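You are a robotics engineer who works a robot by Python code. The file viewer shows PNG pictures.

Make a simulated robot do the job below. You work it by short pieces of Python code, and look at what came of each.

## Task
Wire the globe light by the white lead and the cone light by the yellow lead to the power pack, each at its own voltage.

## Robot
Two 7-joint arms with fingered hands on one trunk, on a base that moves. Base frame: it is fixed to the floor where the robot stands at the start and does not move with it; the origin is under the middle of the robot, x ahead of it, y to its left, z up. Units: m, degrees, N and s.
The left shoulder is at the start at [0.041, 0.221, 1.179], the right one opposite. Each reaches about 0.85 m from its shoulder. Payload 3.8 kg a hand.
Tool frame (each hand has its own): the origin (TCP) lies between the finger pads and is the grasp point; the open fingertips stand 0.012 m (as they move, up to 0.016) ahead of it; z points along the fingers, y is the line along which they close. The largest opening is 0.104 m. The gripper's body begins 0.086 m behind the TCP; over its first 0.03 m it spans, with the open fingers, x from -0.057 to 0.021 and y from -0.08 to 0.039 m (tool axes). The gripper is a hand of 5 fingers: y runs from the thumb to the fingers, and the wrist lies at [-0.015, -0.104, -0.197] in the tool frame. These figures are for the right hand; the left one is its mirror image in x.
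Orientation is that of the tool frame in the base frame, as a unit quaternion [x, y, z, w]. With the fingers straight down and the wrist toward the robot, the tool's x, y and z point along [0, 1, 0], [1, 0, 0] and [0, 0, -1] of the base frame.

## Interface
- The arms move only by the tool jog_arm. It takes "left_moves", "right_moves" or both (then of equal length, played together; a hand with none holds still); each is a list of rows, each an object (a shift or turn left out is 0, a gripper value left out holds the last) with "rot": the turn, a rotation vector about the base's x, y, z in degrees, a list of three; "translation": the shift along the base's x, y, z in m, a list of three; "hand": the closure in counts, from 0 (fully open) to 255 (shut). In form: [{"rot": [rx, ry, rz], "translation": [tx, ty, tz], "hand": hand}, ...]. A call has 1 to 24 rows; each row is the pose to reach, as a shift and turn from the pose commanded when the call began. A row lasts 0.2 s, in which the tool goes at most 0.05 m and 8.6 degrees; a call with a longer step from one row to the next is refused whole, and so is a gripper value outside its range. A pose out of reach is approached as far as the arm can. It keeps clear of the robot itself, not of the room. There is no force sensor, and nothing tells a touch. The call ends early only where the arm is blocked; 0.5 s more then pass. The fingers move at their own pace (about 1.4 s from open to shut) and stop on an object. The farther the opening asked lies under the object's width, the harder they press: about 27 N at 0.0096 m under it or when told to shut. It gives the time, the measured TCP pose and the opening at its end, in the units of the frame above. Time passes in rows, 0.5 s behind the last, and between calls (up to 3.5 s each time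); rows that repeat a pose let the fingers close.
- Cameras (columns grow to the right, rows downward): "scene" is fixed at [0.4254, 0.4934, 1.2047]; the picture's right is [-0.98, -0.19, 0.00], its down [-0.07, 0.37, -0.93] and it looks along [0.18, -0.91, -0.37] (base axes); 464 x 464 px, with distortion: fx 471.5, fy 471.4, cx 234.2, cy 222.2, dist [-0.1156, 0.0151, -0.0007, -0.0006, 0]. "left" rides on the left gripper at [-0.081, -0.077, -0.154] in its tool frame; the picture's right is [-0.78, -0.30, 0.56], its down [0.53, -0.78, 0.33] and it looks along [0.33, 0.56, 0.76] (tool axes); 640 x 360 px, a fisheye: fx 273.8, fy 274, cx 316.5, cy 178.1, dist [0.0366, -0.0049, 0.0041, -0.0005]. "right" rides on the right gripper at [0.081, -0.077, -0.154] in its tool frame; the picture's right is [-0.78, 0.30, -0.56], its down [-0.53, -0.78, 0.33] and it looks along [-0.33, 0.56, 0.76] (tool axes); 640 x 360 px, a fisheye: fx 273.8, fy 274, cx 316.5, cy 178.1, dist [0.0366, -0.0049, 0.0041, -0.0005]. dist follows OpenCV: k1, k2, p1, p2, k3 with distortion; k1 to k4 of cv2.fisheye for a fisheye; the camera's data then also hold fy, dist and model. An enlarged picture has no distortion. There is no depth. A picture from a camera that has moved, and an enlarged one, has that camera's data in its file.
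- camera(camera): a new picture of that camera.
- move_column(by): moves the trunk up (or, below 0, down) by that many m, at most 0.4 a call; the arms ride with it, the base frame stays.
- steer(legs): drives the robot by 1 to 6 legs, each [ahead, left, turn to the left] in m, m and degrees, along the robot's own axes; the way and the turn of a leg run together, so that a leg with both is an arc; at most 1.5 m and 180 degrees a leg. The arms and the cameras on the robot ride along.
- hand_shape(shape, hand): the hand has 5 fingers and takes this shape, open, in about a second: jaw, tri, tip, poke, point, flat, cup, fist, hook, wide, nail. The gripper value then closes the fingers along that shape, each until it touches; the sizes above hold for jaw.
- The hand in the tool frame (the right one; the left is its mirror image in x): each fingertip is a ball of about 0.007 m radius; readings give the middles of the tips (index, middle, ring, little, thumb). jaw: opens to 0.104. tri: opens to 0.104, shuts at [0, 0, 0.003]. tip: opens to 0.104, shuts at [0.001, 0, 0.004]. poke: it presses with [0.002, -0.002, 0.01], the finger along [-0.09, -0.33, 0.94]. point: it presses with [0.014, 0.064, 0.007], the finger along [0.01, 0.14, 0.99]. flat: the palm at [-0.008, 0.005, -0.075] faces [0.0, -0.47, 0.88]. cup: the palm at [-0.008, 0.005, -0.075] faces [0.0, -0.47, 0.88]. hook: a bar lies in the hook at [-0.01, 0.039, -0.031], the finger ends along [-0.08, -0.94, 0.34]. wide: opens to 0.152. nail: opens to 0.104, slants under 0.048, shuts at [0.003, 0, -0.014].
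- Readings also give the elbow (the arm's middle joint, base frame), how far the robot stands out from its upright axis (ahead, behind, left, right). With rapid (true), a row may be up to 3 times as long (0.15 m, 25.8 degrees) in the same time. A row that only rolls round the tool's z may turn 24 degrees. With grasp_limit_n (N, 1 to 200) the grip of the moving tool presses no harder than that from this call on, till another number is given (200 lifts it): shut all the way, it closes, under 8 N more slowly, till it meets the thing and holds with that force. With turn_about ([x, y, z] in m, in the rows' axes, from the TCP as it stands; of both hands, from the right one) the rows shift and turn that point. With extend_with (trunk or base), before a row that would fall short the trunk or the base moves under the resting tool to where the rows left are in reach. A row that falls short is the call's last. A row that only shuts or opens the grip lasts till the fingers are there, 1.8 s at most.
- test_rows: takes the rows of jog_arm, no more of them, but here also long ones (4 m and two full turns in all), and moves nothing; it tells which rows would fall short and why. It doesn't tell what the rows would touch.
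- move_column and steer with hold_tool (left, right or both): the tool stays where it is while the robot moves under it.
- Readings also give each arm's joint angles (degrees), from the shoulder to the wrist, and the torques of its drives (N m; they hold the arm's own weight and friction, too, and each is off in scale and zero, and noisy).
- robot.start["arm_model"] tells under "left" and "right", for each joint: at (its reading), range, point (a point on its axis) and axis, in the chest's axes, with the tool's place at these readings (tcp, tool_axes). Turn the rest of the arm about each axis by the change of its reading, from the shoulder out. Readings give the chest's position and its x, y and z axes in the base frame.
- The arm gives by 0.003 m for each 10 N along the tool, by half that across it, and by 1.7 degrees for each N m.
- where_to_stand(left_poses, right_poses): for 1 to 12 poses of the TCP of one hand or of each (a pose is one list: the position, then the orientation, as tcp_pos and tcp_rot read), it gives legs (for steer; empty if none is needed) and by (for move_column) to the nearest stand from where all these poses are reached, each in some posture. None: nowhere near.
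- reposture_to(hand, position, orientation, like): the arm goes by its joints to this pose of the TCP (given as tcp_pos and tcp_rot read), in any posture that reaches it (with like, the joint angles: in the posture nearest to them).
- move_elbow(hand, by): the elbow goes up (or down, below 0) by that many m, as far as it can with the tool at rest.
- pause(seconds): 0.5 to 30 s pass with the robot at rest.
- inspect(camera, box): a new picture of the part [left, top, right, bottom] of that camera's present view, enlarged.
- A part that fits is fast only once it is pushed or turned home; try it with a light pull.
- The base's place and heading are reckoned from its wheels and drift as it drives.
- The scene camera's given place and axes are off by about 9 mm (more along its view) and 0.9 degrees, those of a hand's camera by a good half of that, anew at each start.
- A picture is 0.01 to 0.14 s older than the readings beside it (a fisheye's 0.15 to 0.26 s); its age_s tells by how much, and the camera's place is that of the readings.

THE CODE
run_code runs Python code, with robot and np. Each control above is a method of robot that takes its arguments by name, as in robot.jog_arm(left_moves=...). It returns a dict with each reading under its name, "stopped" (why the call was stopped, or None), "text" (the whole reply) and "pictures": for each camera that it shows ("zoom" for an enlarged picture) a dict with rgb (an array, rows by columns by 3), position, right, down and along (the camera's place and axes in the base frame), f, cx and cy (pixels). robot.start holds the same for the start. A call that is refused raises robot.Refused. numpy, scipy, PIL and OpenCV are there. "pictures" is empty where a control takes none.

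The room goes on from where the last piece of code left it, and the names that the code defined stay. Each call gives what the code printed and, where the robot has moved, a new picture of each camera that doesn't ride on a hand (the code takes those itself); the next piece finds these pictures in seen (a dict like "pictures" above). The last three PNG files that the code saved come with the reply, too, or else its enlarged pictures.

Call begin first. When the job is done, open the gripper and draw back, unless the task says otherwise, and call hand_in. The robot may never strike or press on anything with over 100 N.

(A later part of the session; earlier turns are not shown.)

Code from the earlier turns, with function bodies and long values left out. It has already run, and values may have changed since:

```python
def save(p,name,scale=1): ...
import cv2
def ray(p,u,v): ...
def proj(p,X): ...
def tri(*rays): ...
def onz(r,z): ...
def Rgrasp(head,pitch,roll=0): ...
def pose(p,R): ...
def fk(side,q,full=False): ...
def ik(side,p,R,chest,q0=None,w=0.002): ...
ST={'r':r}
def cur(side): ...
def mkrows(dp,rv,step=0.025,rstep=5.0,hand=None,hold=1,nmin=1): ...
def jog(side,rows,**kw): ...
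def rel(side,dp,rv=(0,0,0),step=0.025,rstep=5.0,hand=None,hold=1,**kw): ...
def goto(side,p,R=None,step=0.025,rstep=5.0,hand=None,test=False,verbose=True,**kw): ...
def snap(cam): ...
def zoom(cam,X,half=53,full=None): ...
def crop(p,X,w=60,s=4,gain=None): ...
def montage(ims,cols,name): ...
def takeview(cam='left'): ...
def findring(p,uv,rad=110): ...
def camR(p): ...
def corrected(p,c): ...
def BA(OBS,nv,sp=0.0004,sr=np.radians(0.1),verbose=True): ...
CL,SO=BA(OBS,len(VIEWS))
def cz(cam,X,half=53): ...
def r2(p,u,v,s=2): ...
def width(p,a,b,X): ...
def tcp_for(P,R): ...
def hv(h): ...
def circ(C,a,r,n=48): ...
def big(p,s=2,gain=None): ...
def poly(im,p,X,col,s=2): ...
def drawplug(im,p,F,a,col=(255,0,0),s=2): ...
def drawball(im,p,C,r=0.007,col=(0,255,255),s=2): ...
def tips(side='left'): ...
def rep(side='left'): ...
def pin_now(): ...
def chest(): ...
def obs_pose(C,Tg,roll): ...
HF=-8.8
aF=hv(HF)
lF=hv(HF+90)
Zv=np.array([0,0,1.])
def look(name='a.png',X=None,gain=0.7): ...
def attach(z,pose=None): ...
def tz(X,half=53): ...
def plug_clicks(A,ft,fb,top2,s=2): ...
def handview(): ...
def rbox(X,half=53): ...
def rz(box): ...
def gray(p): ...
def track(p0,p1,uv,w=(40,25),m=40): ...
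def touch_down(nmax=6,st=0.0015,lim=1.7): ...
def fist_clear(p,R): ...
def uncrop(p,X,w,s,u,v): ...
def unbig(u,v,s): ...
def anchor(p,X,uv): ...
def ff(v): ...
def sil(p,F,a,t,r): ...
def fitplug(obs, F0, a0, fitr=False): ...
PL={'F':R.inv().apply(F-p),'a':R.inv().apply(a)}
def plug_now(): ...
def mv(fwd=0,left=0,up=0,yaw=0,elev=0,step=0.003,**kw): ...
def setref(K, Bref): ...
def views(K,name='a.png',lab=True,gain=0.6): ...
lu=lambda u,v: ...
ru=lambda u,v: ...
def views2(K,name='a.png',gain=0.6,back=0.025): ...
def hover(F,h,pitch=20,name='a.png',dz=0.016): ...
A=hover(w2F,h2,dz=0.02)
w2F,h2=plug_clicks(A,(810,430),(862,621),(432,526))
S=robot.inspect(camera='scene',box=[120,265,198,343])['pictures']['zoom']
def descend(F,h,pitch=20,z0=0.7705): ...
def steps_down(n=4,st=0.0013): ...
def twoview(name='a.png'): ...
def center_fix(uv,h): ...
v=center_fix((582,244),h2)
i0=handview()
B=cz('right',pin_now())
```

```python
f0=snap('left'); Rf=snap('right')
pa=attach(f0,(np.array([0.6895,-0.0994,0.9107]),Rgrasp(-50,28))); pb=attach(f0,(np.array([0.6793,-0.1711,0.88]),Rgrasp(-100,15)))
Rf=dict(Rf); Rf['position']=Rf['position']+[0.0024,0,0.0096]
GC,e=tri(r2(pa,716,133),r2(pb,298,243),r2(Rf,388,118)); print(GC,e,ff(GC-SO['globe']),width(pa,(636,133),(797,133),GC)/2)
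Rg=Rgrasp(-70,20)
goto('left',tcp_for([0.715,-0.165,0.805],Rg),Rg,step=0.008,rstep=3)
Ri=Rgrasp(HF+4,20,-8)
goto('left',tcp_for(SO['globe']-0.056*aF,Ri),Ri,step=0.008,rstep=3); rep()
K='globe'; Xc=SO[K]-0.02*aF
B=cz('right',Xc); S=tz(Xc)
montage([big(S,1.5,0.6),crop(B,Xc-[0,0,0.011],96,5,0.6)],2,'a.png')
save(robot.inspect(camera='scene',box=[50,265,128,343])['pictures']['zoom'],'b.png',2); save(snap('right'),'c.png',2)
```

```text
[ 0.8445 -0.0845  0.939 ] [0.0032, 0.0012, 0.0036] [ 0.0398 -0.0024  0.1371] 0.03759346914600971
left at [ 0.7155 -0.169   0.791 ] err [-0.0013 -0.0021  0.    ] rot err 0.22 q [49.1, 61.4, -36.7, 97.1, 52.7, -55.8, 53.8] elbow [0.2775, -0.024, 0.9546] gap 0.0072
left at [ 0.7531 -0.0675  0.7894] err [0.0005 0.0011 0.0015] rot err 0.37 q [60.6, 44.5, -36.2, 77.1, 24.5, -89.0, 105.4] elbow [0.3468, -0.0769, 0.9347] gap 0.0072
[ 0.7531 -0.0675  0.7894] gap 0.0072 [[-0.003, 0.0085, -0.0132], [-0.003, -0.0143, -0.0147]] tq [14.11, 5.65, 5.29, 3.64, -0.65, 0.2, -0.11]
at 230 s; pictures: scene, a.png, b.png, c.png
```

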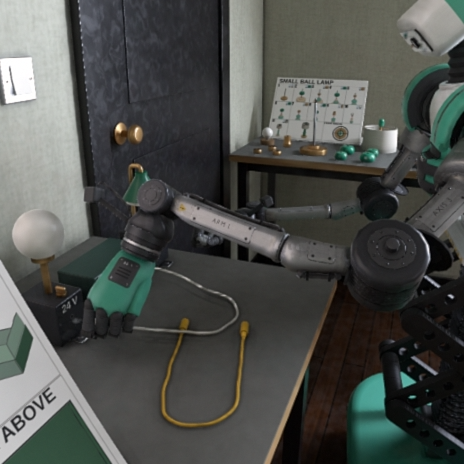

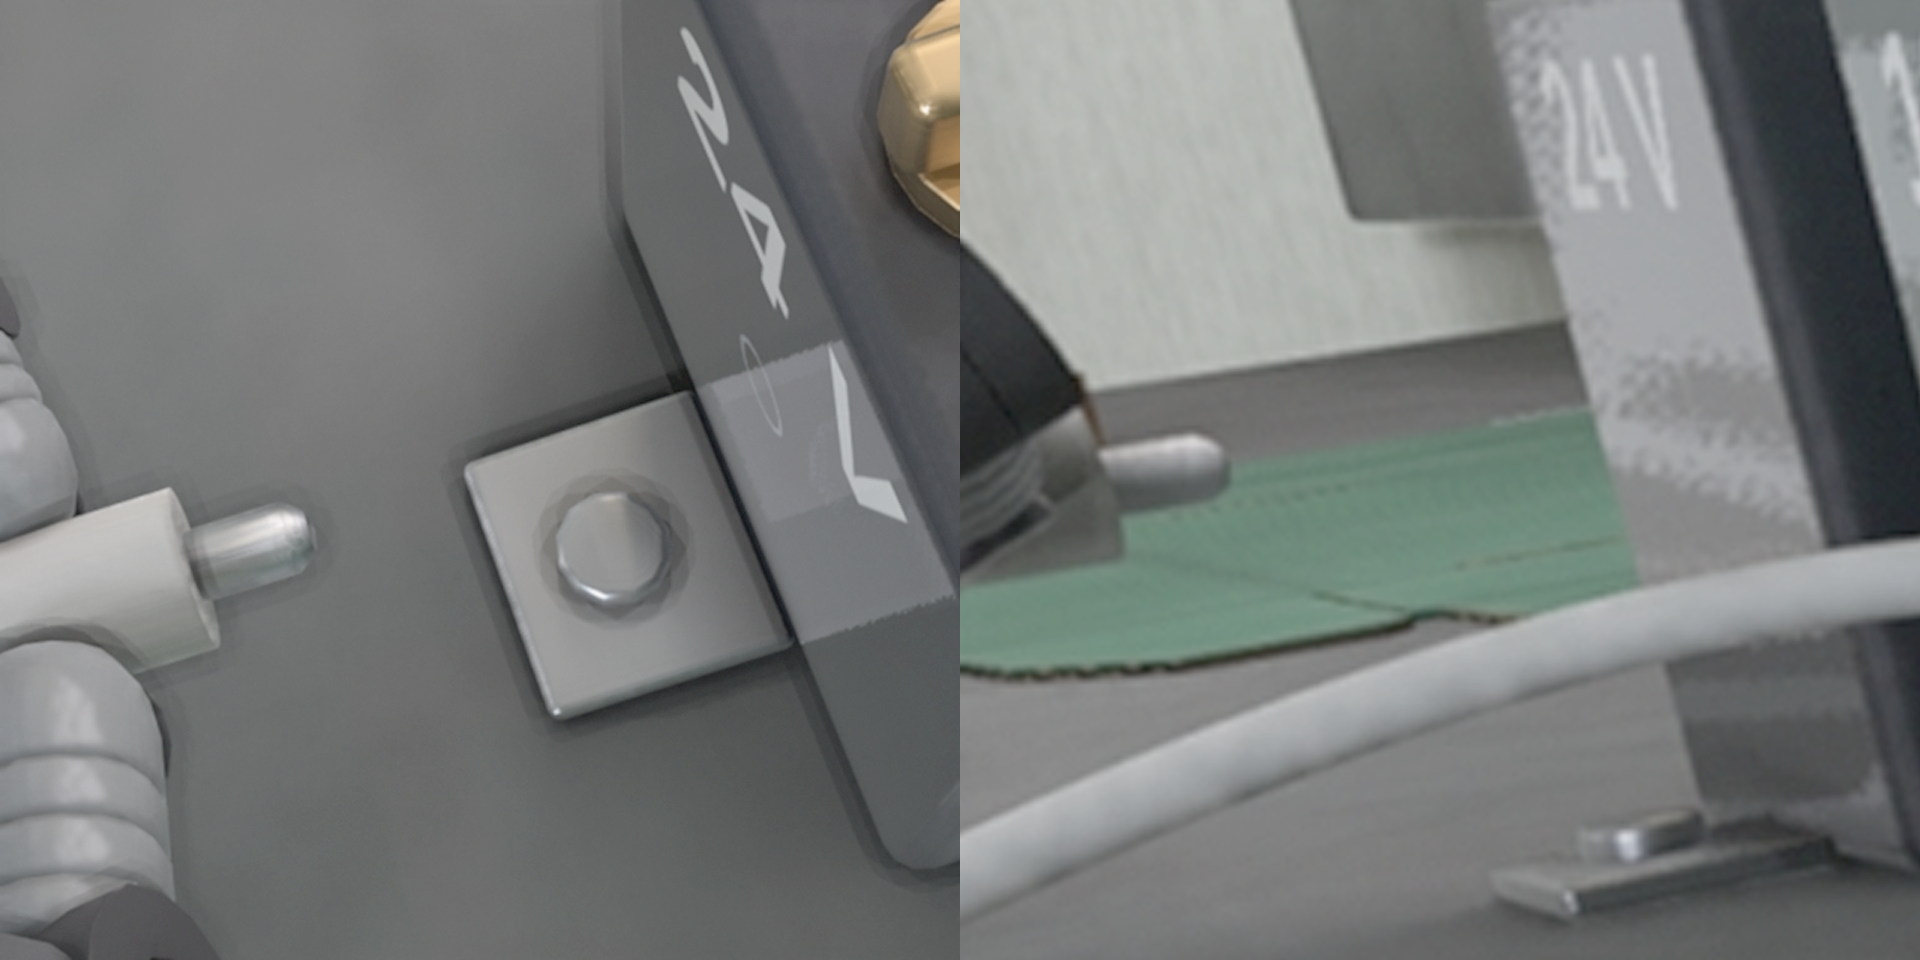

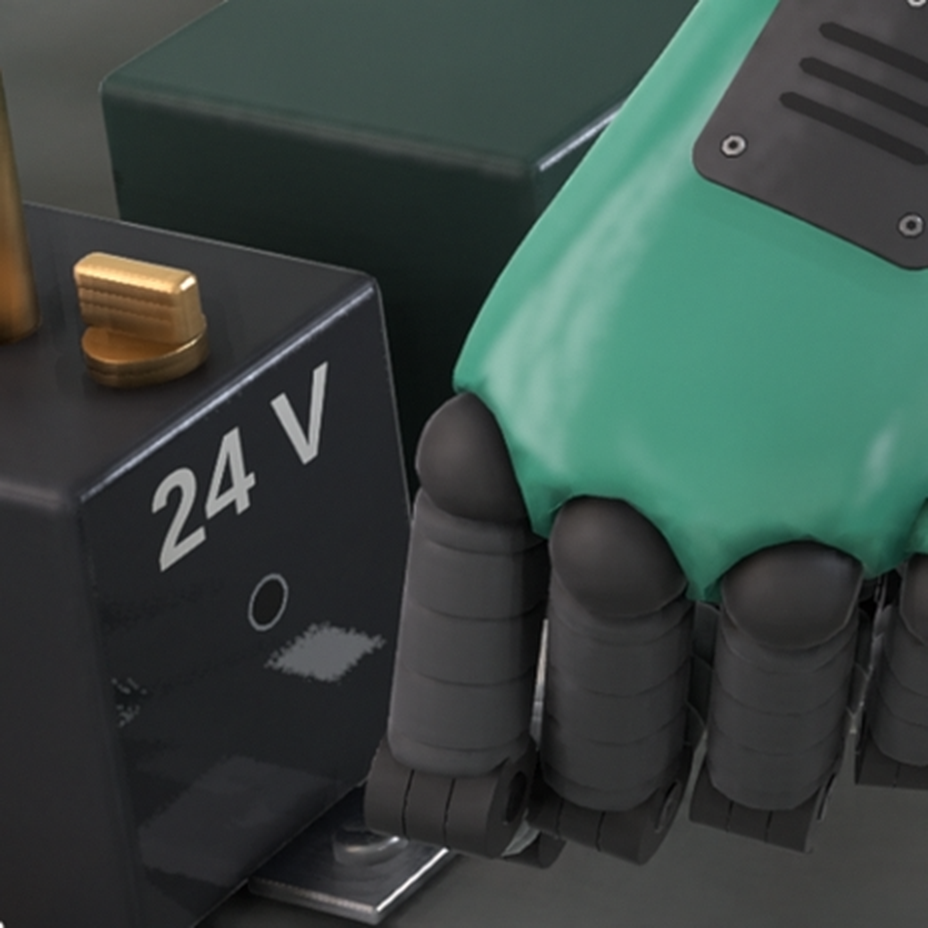

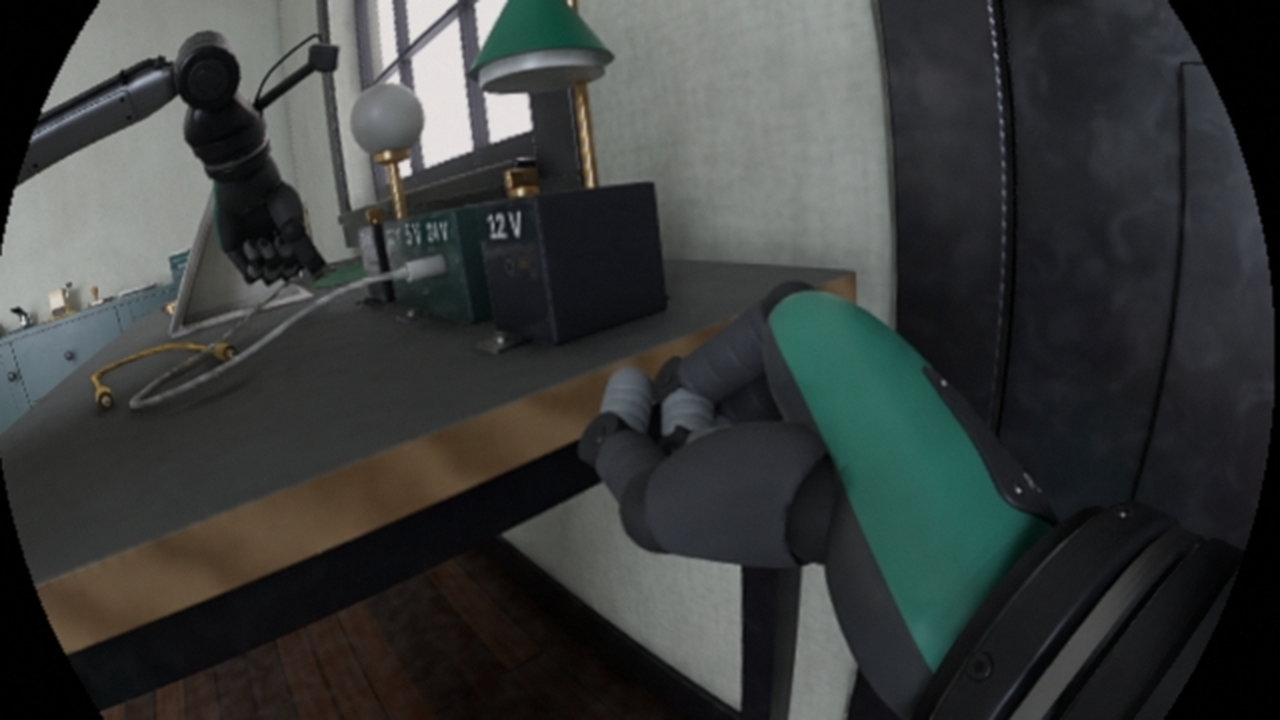

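```python
def onface(r,P):
    o,d=r; return o+d*((P-o)@aF)/(d@aF)
Sc=robot.inspect(camera='scene',box=[50,265,128,343])['pictures']['zoom']
Sca=anchor(Sc,SO[K],unbig(268,602,2)); Vt=onface(r2(Sca,310,461),SO[K]); print('V tip',ff(Vt-SO[K])*1000,'2 foot',ff(onface(r2(Sca,162,571),SO[K])-SO[K])*1000)
Sa=anchor(S,SO[K],unbig(762,385,1.5)); print('V tip by left cam',ff(onface(r2(Sa,860,501,1.5),SO[K])-SO[K])*1000)
Xr=Xc-[0,0,0.011]; lu=lambda u,v:unbig(u,v,1.5); ru=lambda u,v:uncrop(B,Xr,96,5,u-960,v)
Ba=anchor(B,Vt,ru(1669,206))
print('anchor shifts',ff(Sa['position']-S['position']),ff(Ba['position']-B['position']))
obs=[(Sa,'F',lu(195,567.5)),(Sa,'T',lu(313,534)),(Sa,'side',lu(80,515)),(Sa,'side',lu(168,489)),(Sa,'side',lu(150,669)),(Sa,'side',lu(217,647)),
(Ba,'T',ru(1227,463)),(Ba,'pin',ru(1112,446)),(Ba,'pin',ru(1185,434)),(Ba,'pin',ru(1128,514)),(Ba,'pin',ru(1198,501)),(Ba,'side',ru(975,585)),(Ba,'side',ru(1120,558))]
F,a,T=fitplug(obs,pin_now()+0.016*aF,aF)
print('tip',ff(T-SO[K])*1000,'front',ff(F-SO[K])*1000,'pinch',ff(pin_now()-SO[K])*1000)
p,R=cur('left'); PLold=dict(PL); PL={'F':R.inv().apply(F-(Sa['position']-S['position'])-p),'a':R.inv().apply(a)}; print(PL,PLold)
setref(K,Ba)
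```

```text
V tip [ -0.     -12.1581  15.4489] 2 foot [ 0.     18.6437 16.406 ]
V tip by left cam [  0.     -14.106   18.0242]
anchor shifts [-0.0024  0.0014  0.    ] [0.0004 0.0001 0.0069]
head -11.0 elev 0.6 dims [0.0061 0.0027 0.0092] rms mm 0.044
tip [-34.6166   0.1245   0.0824] front [-43.8562   0.4763  -0.0137] pinch [-55.6247   1.2626   1.5406]
{'F': array([-0.015 , -0.0039, -0.0074]), 'a': array([-0.9336, -0.1096,  0.3411])} {'F': array([-0.0174, -0.0037, -0.0078]), 'a': array([-0.9411, -0.0196,  0.3376])}
at 230 s; pictures: 437_zoom.png
```

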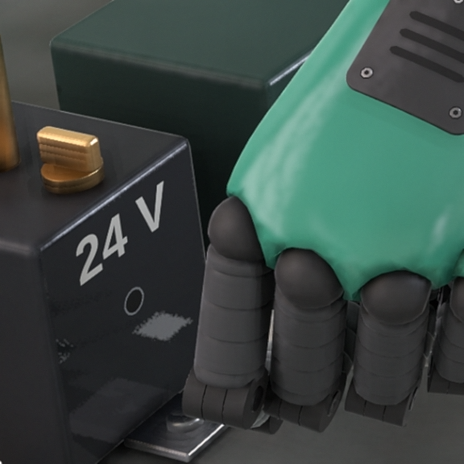

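```python
T0=plug_now()[2]; rv=2.2*Zv+0.6*lF+3.0*aF
rel('left',(23.5*aF-0.1*lF)/1000,rv,step=0.003,rstep=1,turn_about=[float(v) for v in T0-cur('left')[0]]); rep()
print(ff(plug_now()[2]-SO[K])*1000, 'cam to globe',np.linalg.norm(attach(snap('left'))['position']-GC)-0.038)
Lz,Bc=views(K); save(snap('left'),'b.png',2)
```

```text
[ 0.7768 -0.0732  0.7888] gap 0.0072 [[-0.003, 0.0085, -0.0132], [-0.003, -0.0143, -0.0147]] tq [14.39, 5.38, 4.74, 4.32, -0.68, 0.16, -0.07]
[-7.9632 -3.1227 -0.8294] cam to globe 0.03432499372243807
at 232 s; pictures: scene, a.png, b.png
```

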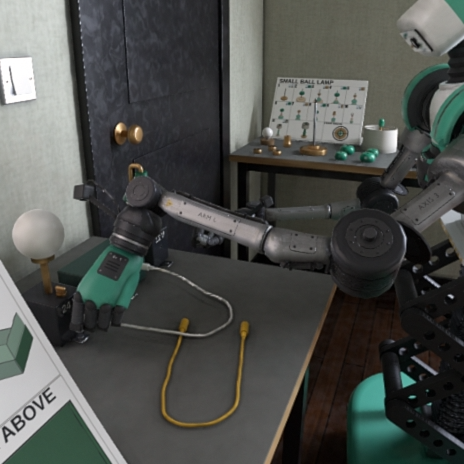

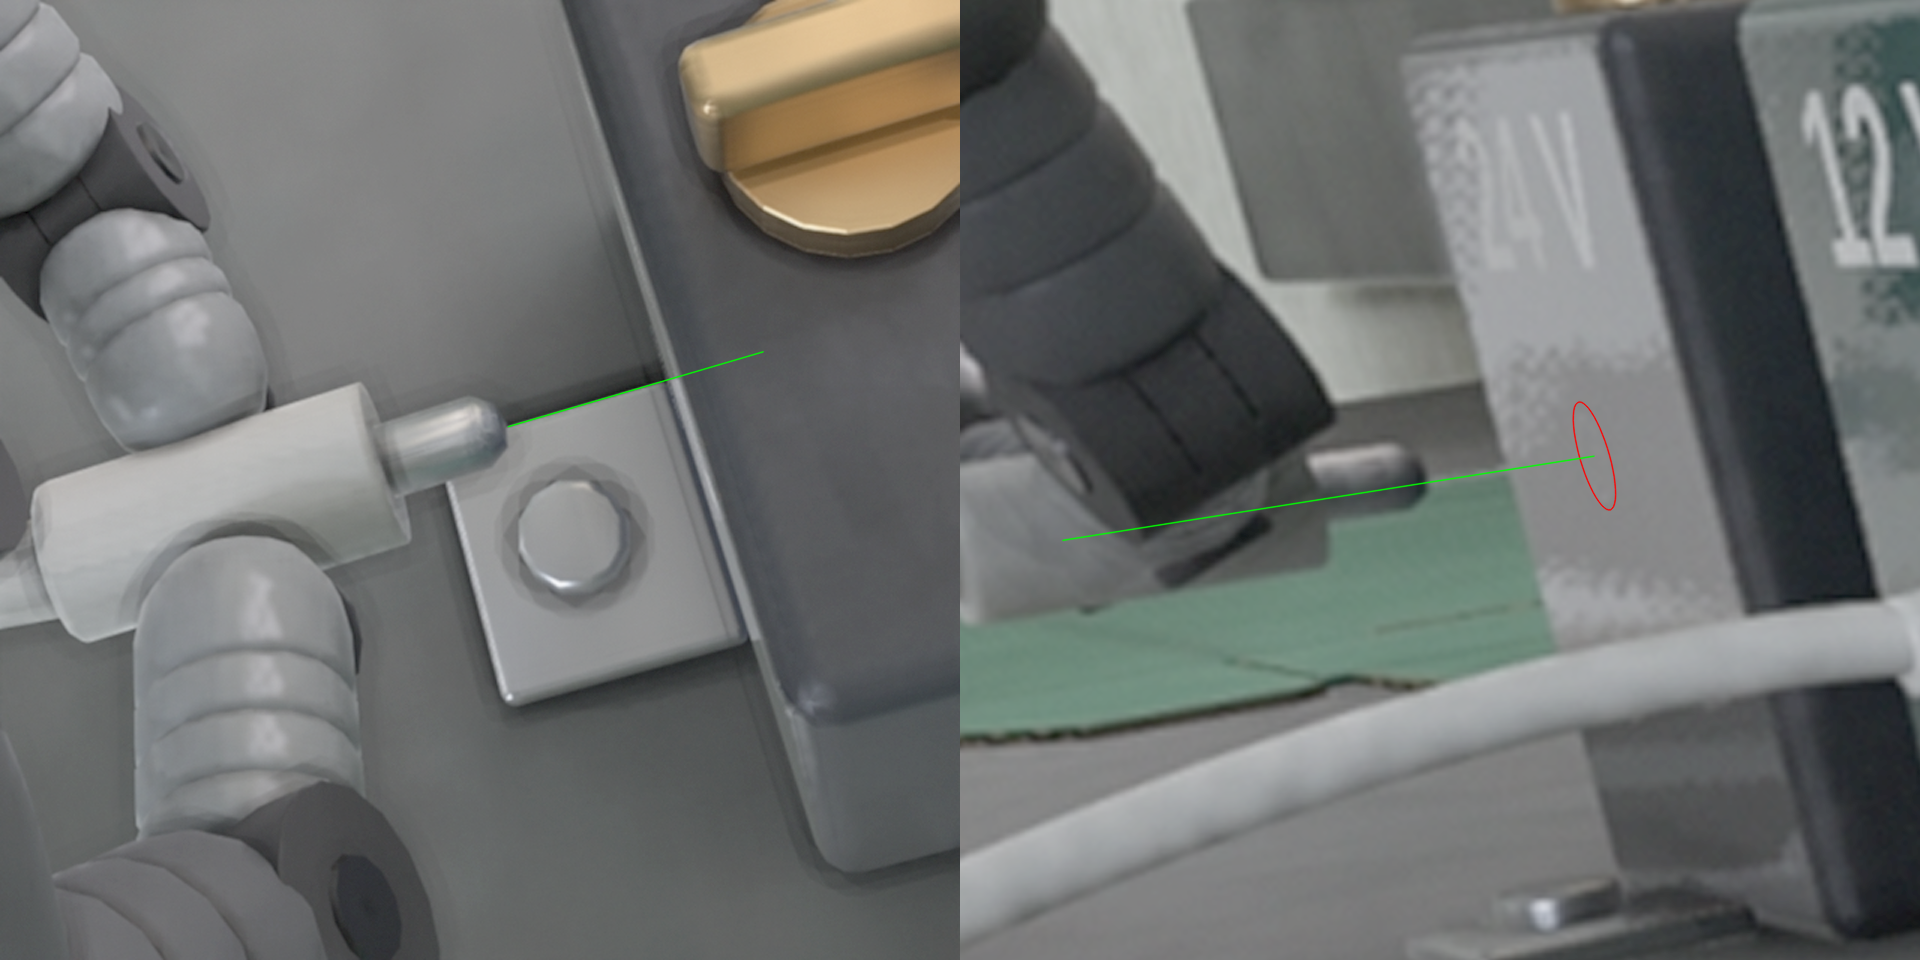

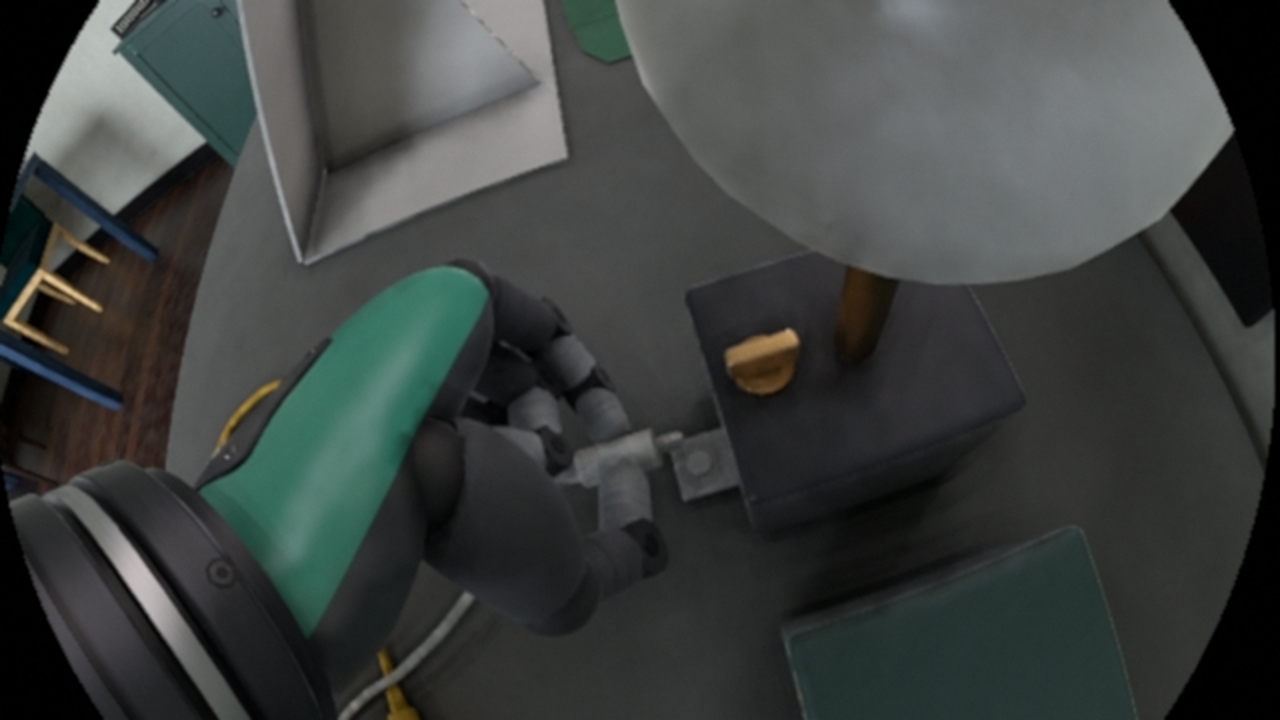

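```python
Xs=onz(r2(Sa,613,550,1.5),0.7665); Xt=onz(r2(Sa,558,712,1.5),0.7635); print(ff(Xs-SO[K])*1000,ff(Xt-SO[K])*1000)
La=anchor(Lz,Xs,unbig(574,536,1.5)); print('tab corner pred',proj(La,Xt)*1.5,'seen 513,698')
print('V pred',proj(Bc,Vt)+[960,0]); Bca=anchor(Bc,Vt,(1588-960,267))
T,e=tri(r2(La,505,428,1.5),ray(Bca,1425-960,472)); print(ff(T-SO[K])*1000,e)
```

```text
[-11.9122  -0.0756 -35.3784] [-21.1239 -11.2804 -38.3784]
tab corner pred [[511.28   696.2234]] seen 513,698
V pred [[1585.4846  267.277 ]]
[-12.9424  -0.8303   0.8114] [0.0004, 0.0004]
at 232 s; pictures: none, as the robot has not moved
```

```python
mv(7,0.8,-1.0,step=0.002); mv(8.5,0,0,step=0.0015); rep()
Lz,Bc=views(K)
```

```text
[ 0.7903 -0.0726  0.7862] gap 0.0068 [[-0.0044, 0.0085, -0.0135], [-0.0016, -0.0123, -0.0155]] tq [16.09, 3.45, 4.78, 4.18, -0.58, 0.74, 0.01]
at 235 s; pictures: scene, a.png
```

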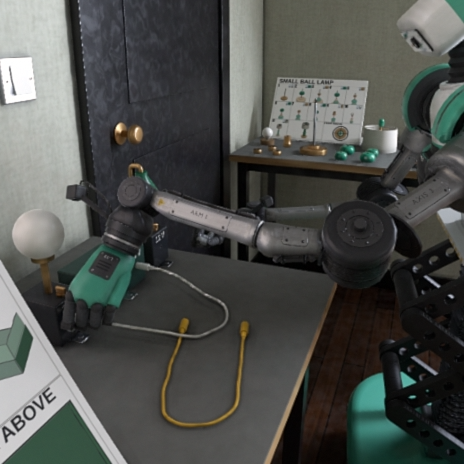

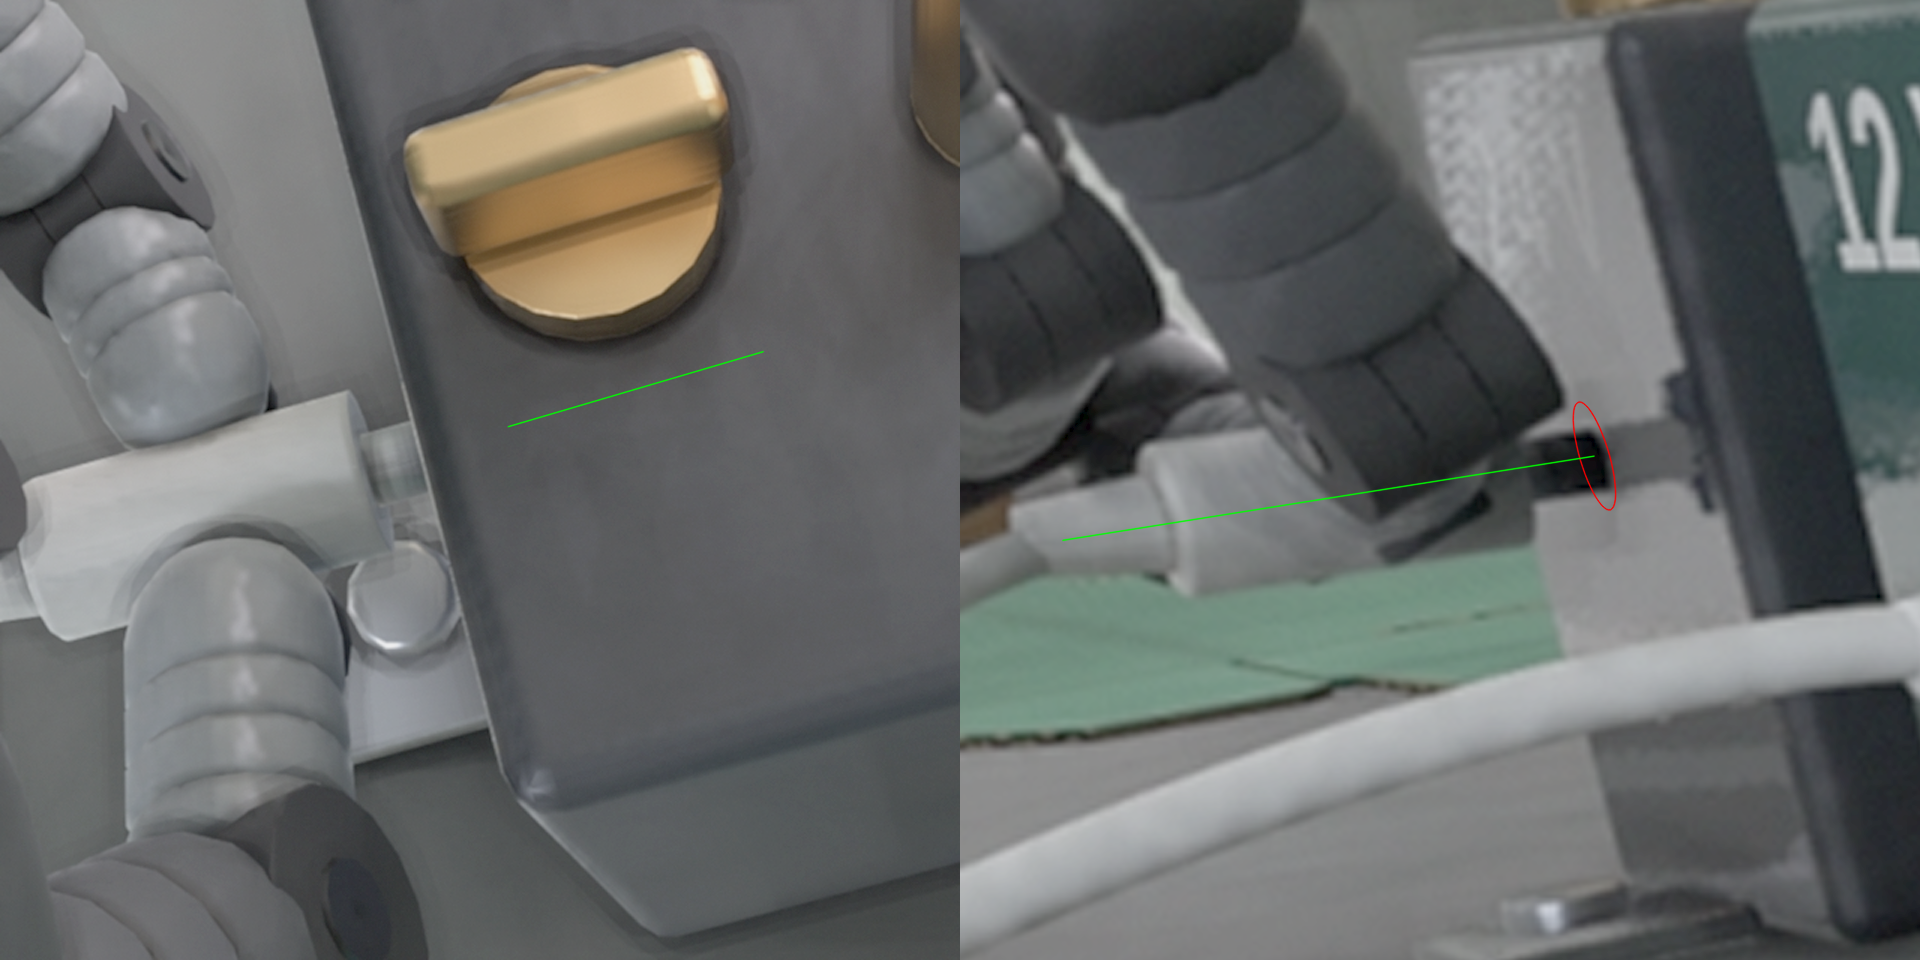

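```python
jog('left',[{'hand':255}]*2,grasp_limit_n=8); rep()
mv(4,0,0,step=0.001); rep(); print('cam to globe',np.linalg.norm(attach(snap('left'))['position']-GC)-0.038)
Lz,Bc=views(K)
```

```text
[ 0.7904 -0.0726  0.7863] gap 0.006 [[-0.004, 0.009, -0.0138], [-0.0016, -0.0123, -0.0155]] tq [15.93, 2.99, 4.72, 4.34, -0.61, 0.69, 0.04]
[ 0.7929 -0.073   0.7883] gap 0.006 [[-0.004, 0.009, -0.0138], [-0.0013, -0.0133, -0.015]] tq [16.42, 2.62, 4.99, 5.24, -0.57, 1.38, 0.07]
cam to globe 0.026001541794929105
at 237 s; pictures: scene, a.png
```

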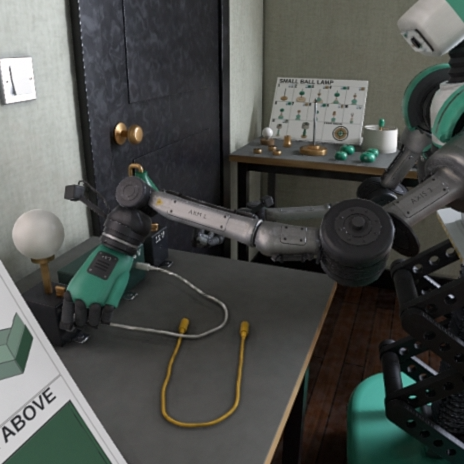

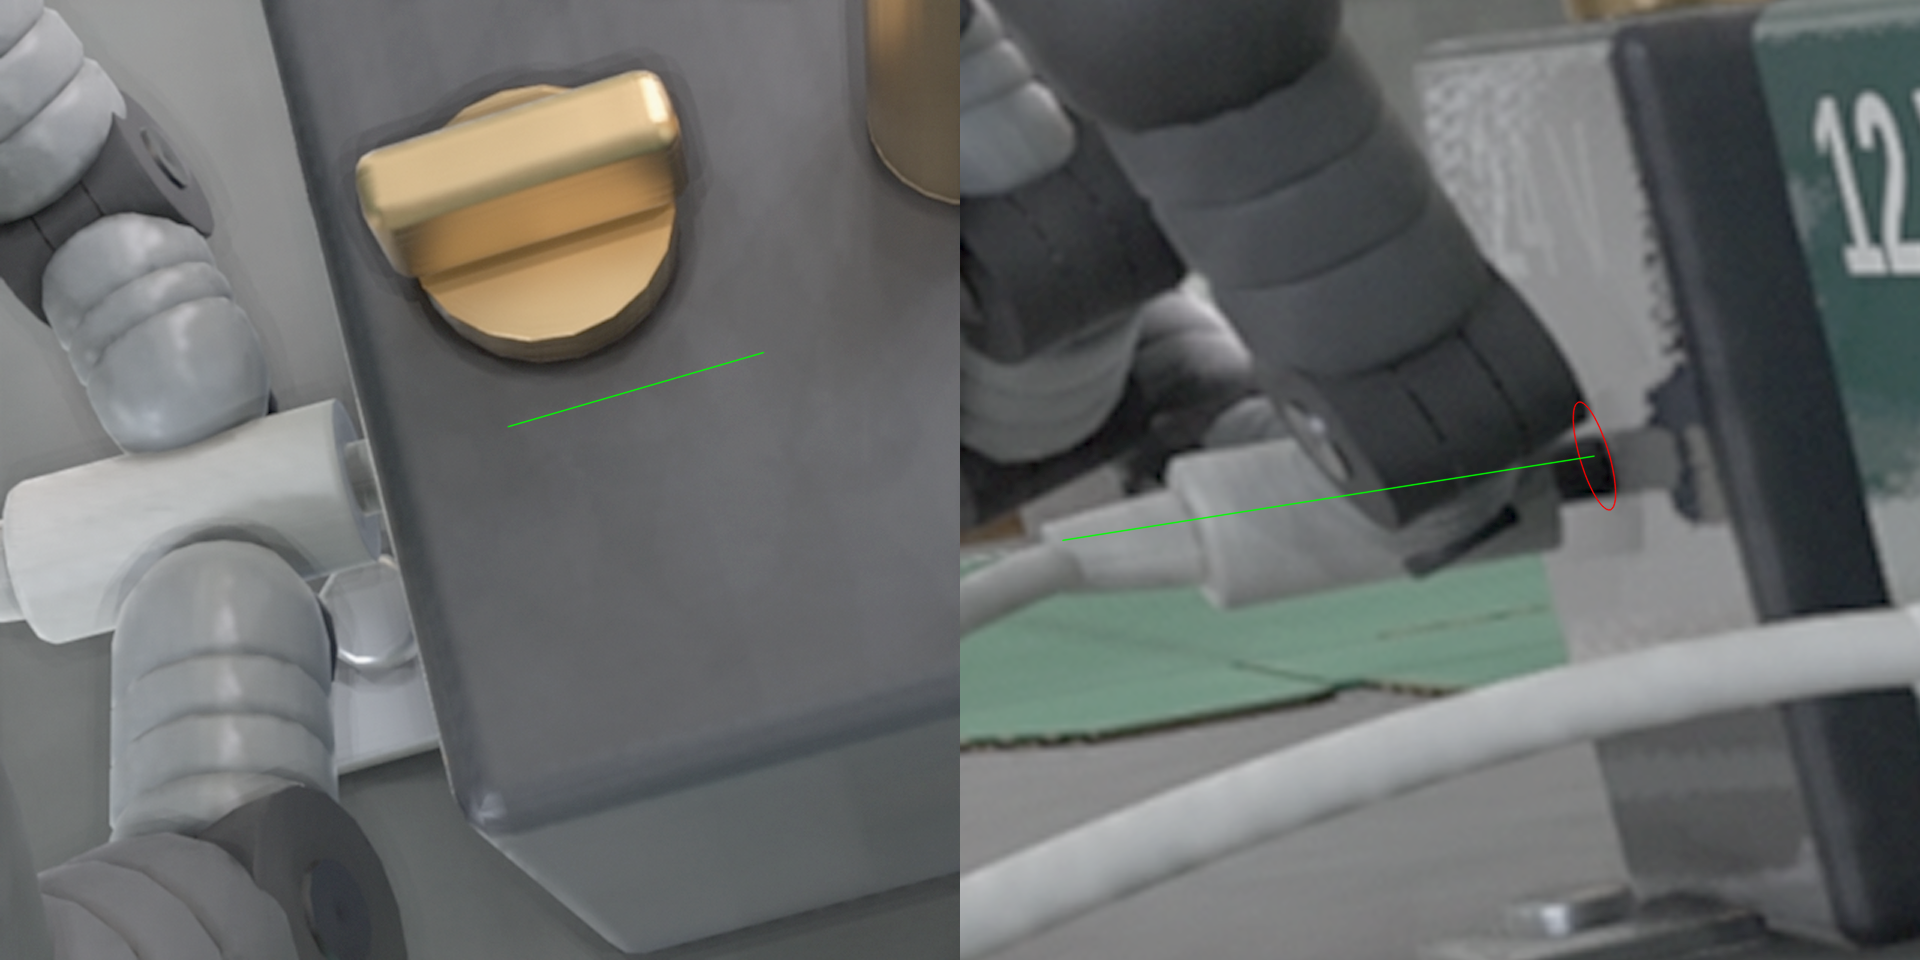

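```python
mv(-2.5,0,0,step=0.001); rep()
jog('left',[{'hand':210}]); rep()
Lz,Bc=views(K,'a.png',lab=False)
mv(-22.5,0,-3.5,step=0.003); rep()
views2(K,'b.png')
```

```text
[ 0.7936 -0.0731  0.7867] gap 0.0061 [[-0.004, 0.009, -0.0138], [-0.0026, -0.0123, -0.0147]] tq [16.13, 3.5, 5.04, 3.86, -0.74, 0.72, 0.04]
[ 0.7934 -0.0734  0.7882] gap 0.0189 [[-0.003, 0.0173, -0.013], [-0.0026, -0.0181, -0.0155]] tq [15.41, 4.23, 4.65, 3.93, -0.64, 0.18, -0.03]
[ 0.7687 -0.0696  0.7832] gap 0.0189 [[-0.003, 0.0173, -0.013], [-0.0026, -0.0181, -0.0155]] tq [14.33, 5.41, 5.37, 4.41, -0.62, 0.13, 0.0]
at 241 s; pictures: scene, a.png, b.png
```

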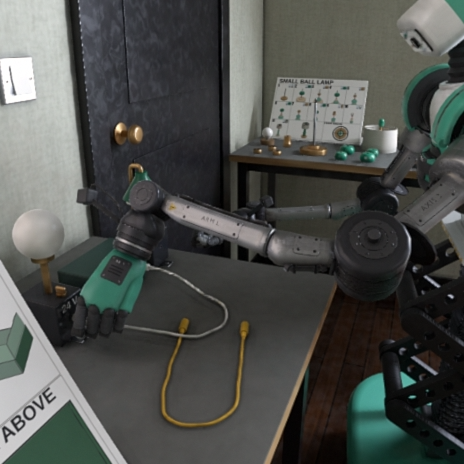

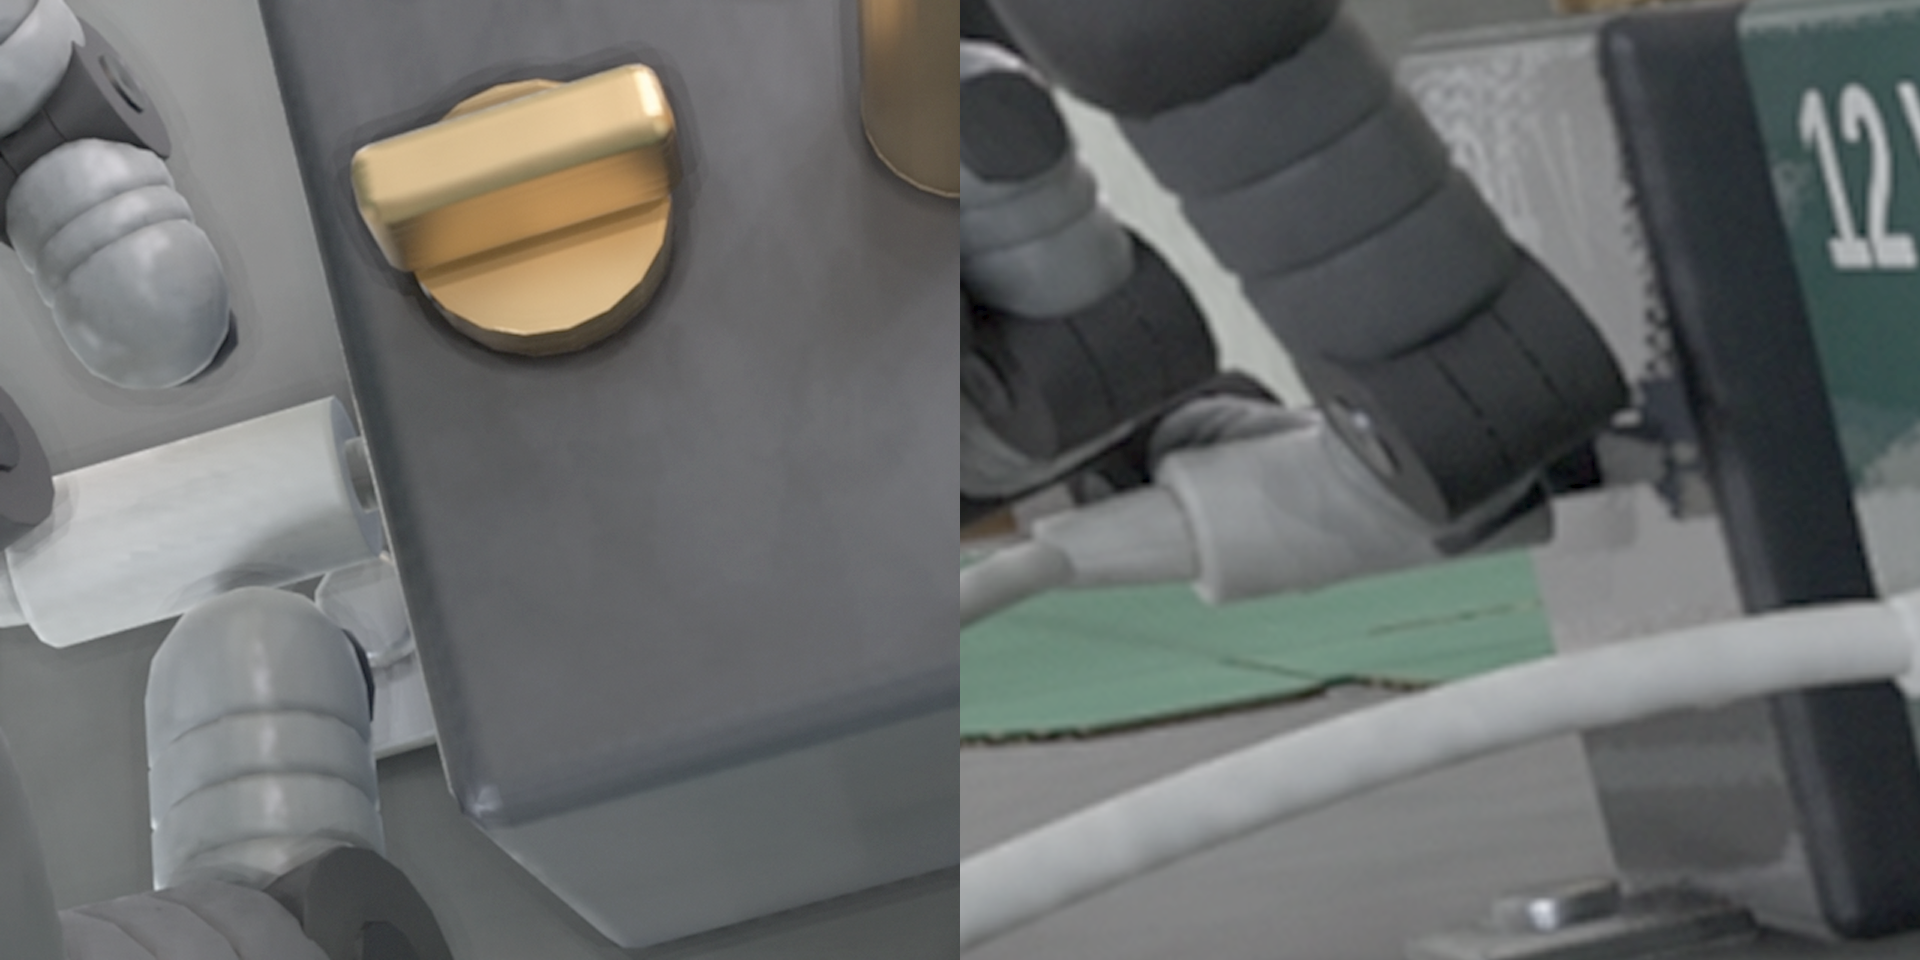

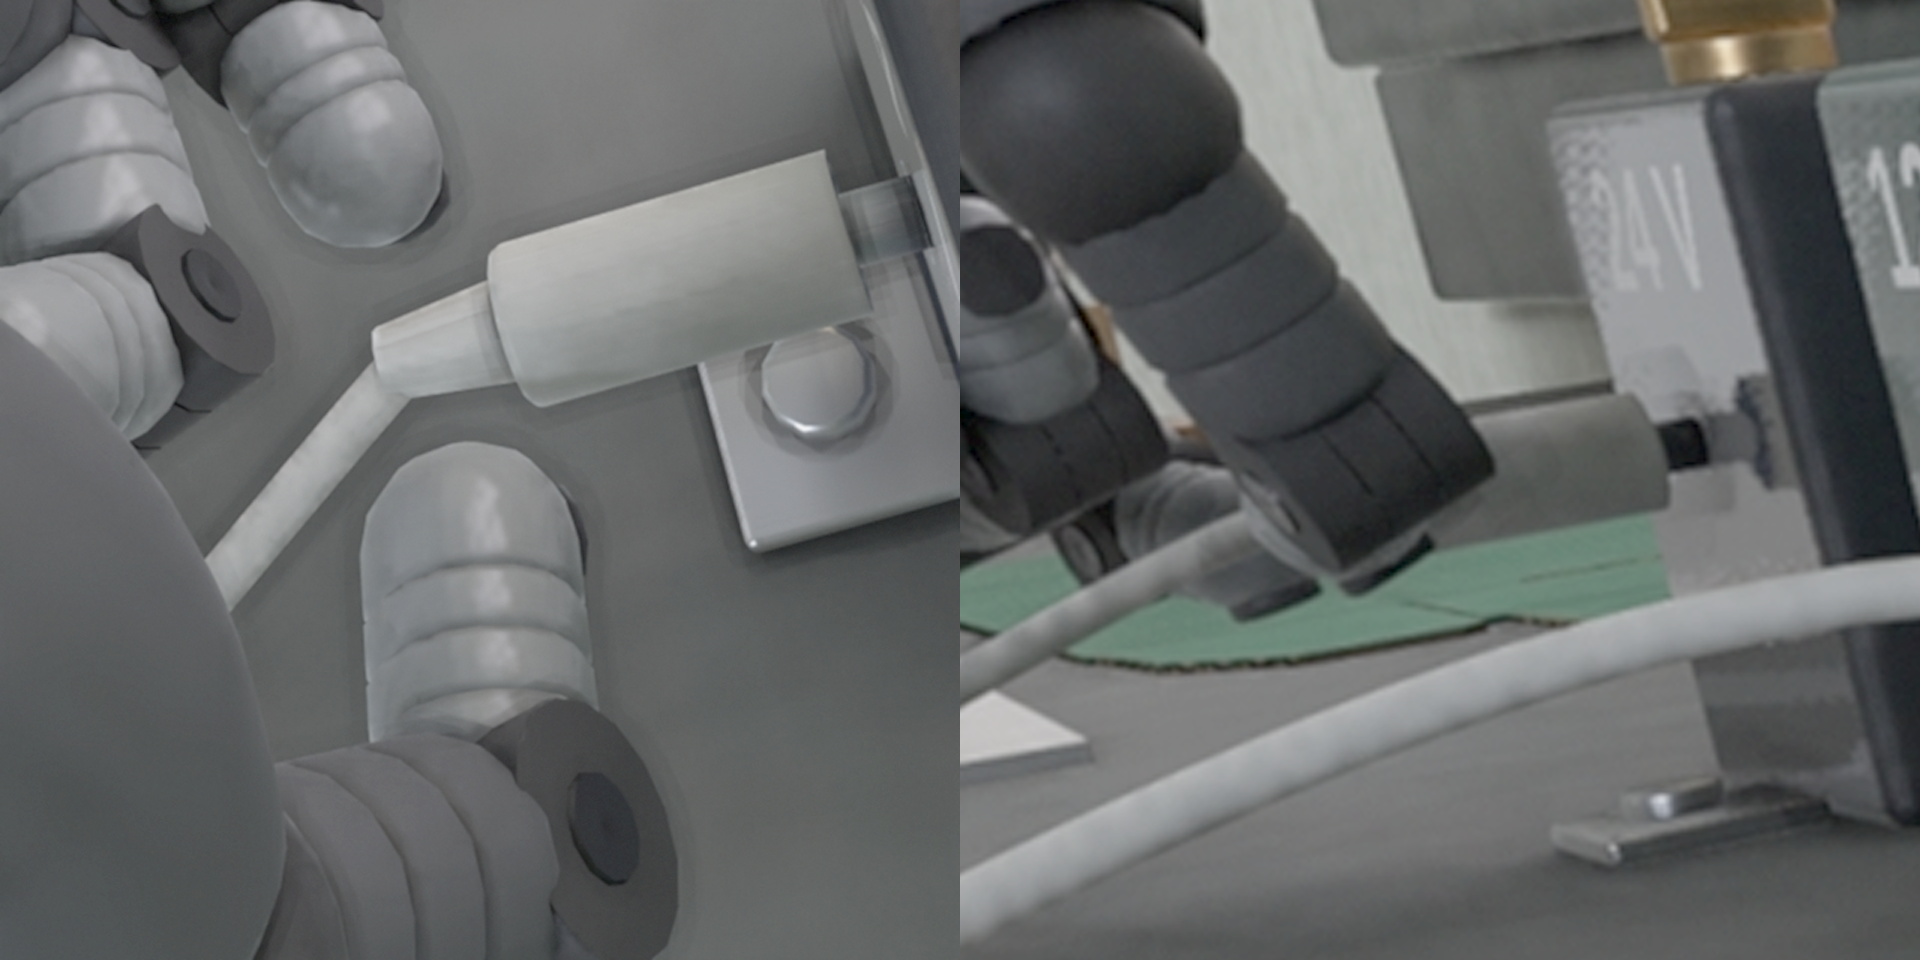

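```python
rel('left',(0.5*aF-0.3*lF+1.2*Zv)/1000,-5*Zv,step=0.002,rstep=2,turn_about=[float(v) for v in pin_now()-cur('left')[0]])
jog('left',[{'hand':255}],grasp_limit_n=6); rep()
views2(K,'a.png')
mv(3.5,0,0.3,step=0.001); rep()
jog('left',[{'hand':255}]*2,grasp_limit_n=10); rep()
mv(3,0,0,step=0.001); rep()
views2(K,'b.png')
```

```text
[ 0.7699 -0.0695  0.785 ] gap 0.002 [[-0.0039, 0.006, -0.0148], [-0.0032, -0.0119, -0.0151]] tq [14.45, 5.33, 5.76, 4.16, -0.58, 0.42, 0.05]
[ 0.7711 -0.0698  0.7855] gap 0.001 [[-0.004, 0.0063, -0.0121], [-0.0015, -0.0113, -0.016]] tq [16.26, 3.22, 6.14, 5.49, -0.57, 1.54, 0.15]
[ 0.7715 -0.0701  0.7856] gap 0.0011 [[-0.0044, 0.0069, -0.0147], [-0.0015, -0.0113, -0.016]] tq [16.43, 2.86, 5.57, 5.41, -0.52, 1.54, 0.13]
[ 0.774  -0.0695  0.7852] gap 0.0011 [[-0.0044, 0.0069, -0.0147], [-0.0011, -0.0098, -0.0163]] tq [17.26, 1.18, 6.03, 5.55, -0.61, 2.29, 0.25]
at 247 s; pictures: scene, a.png, b.png
```

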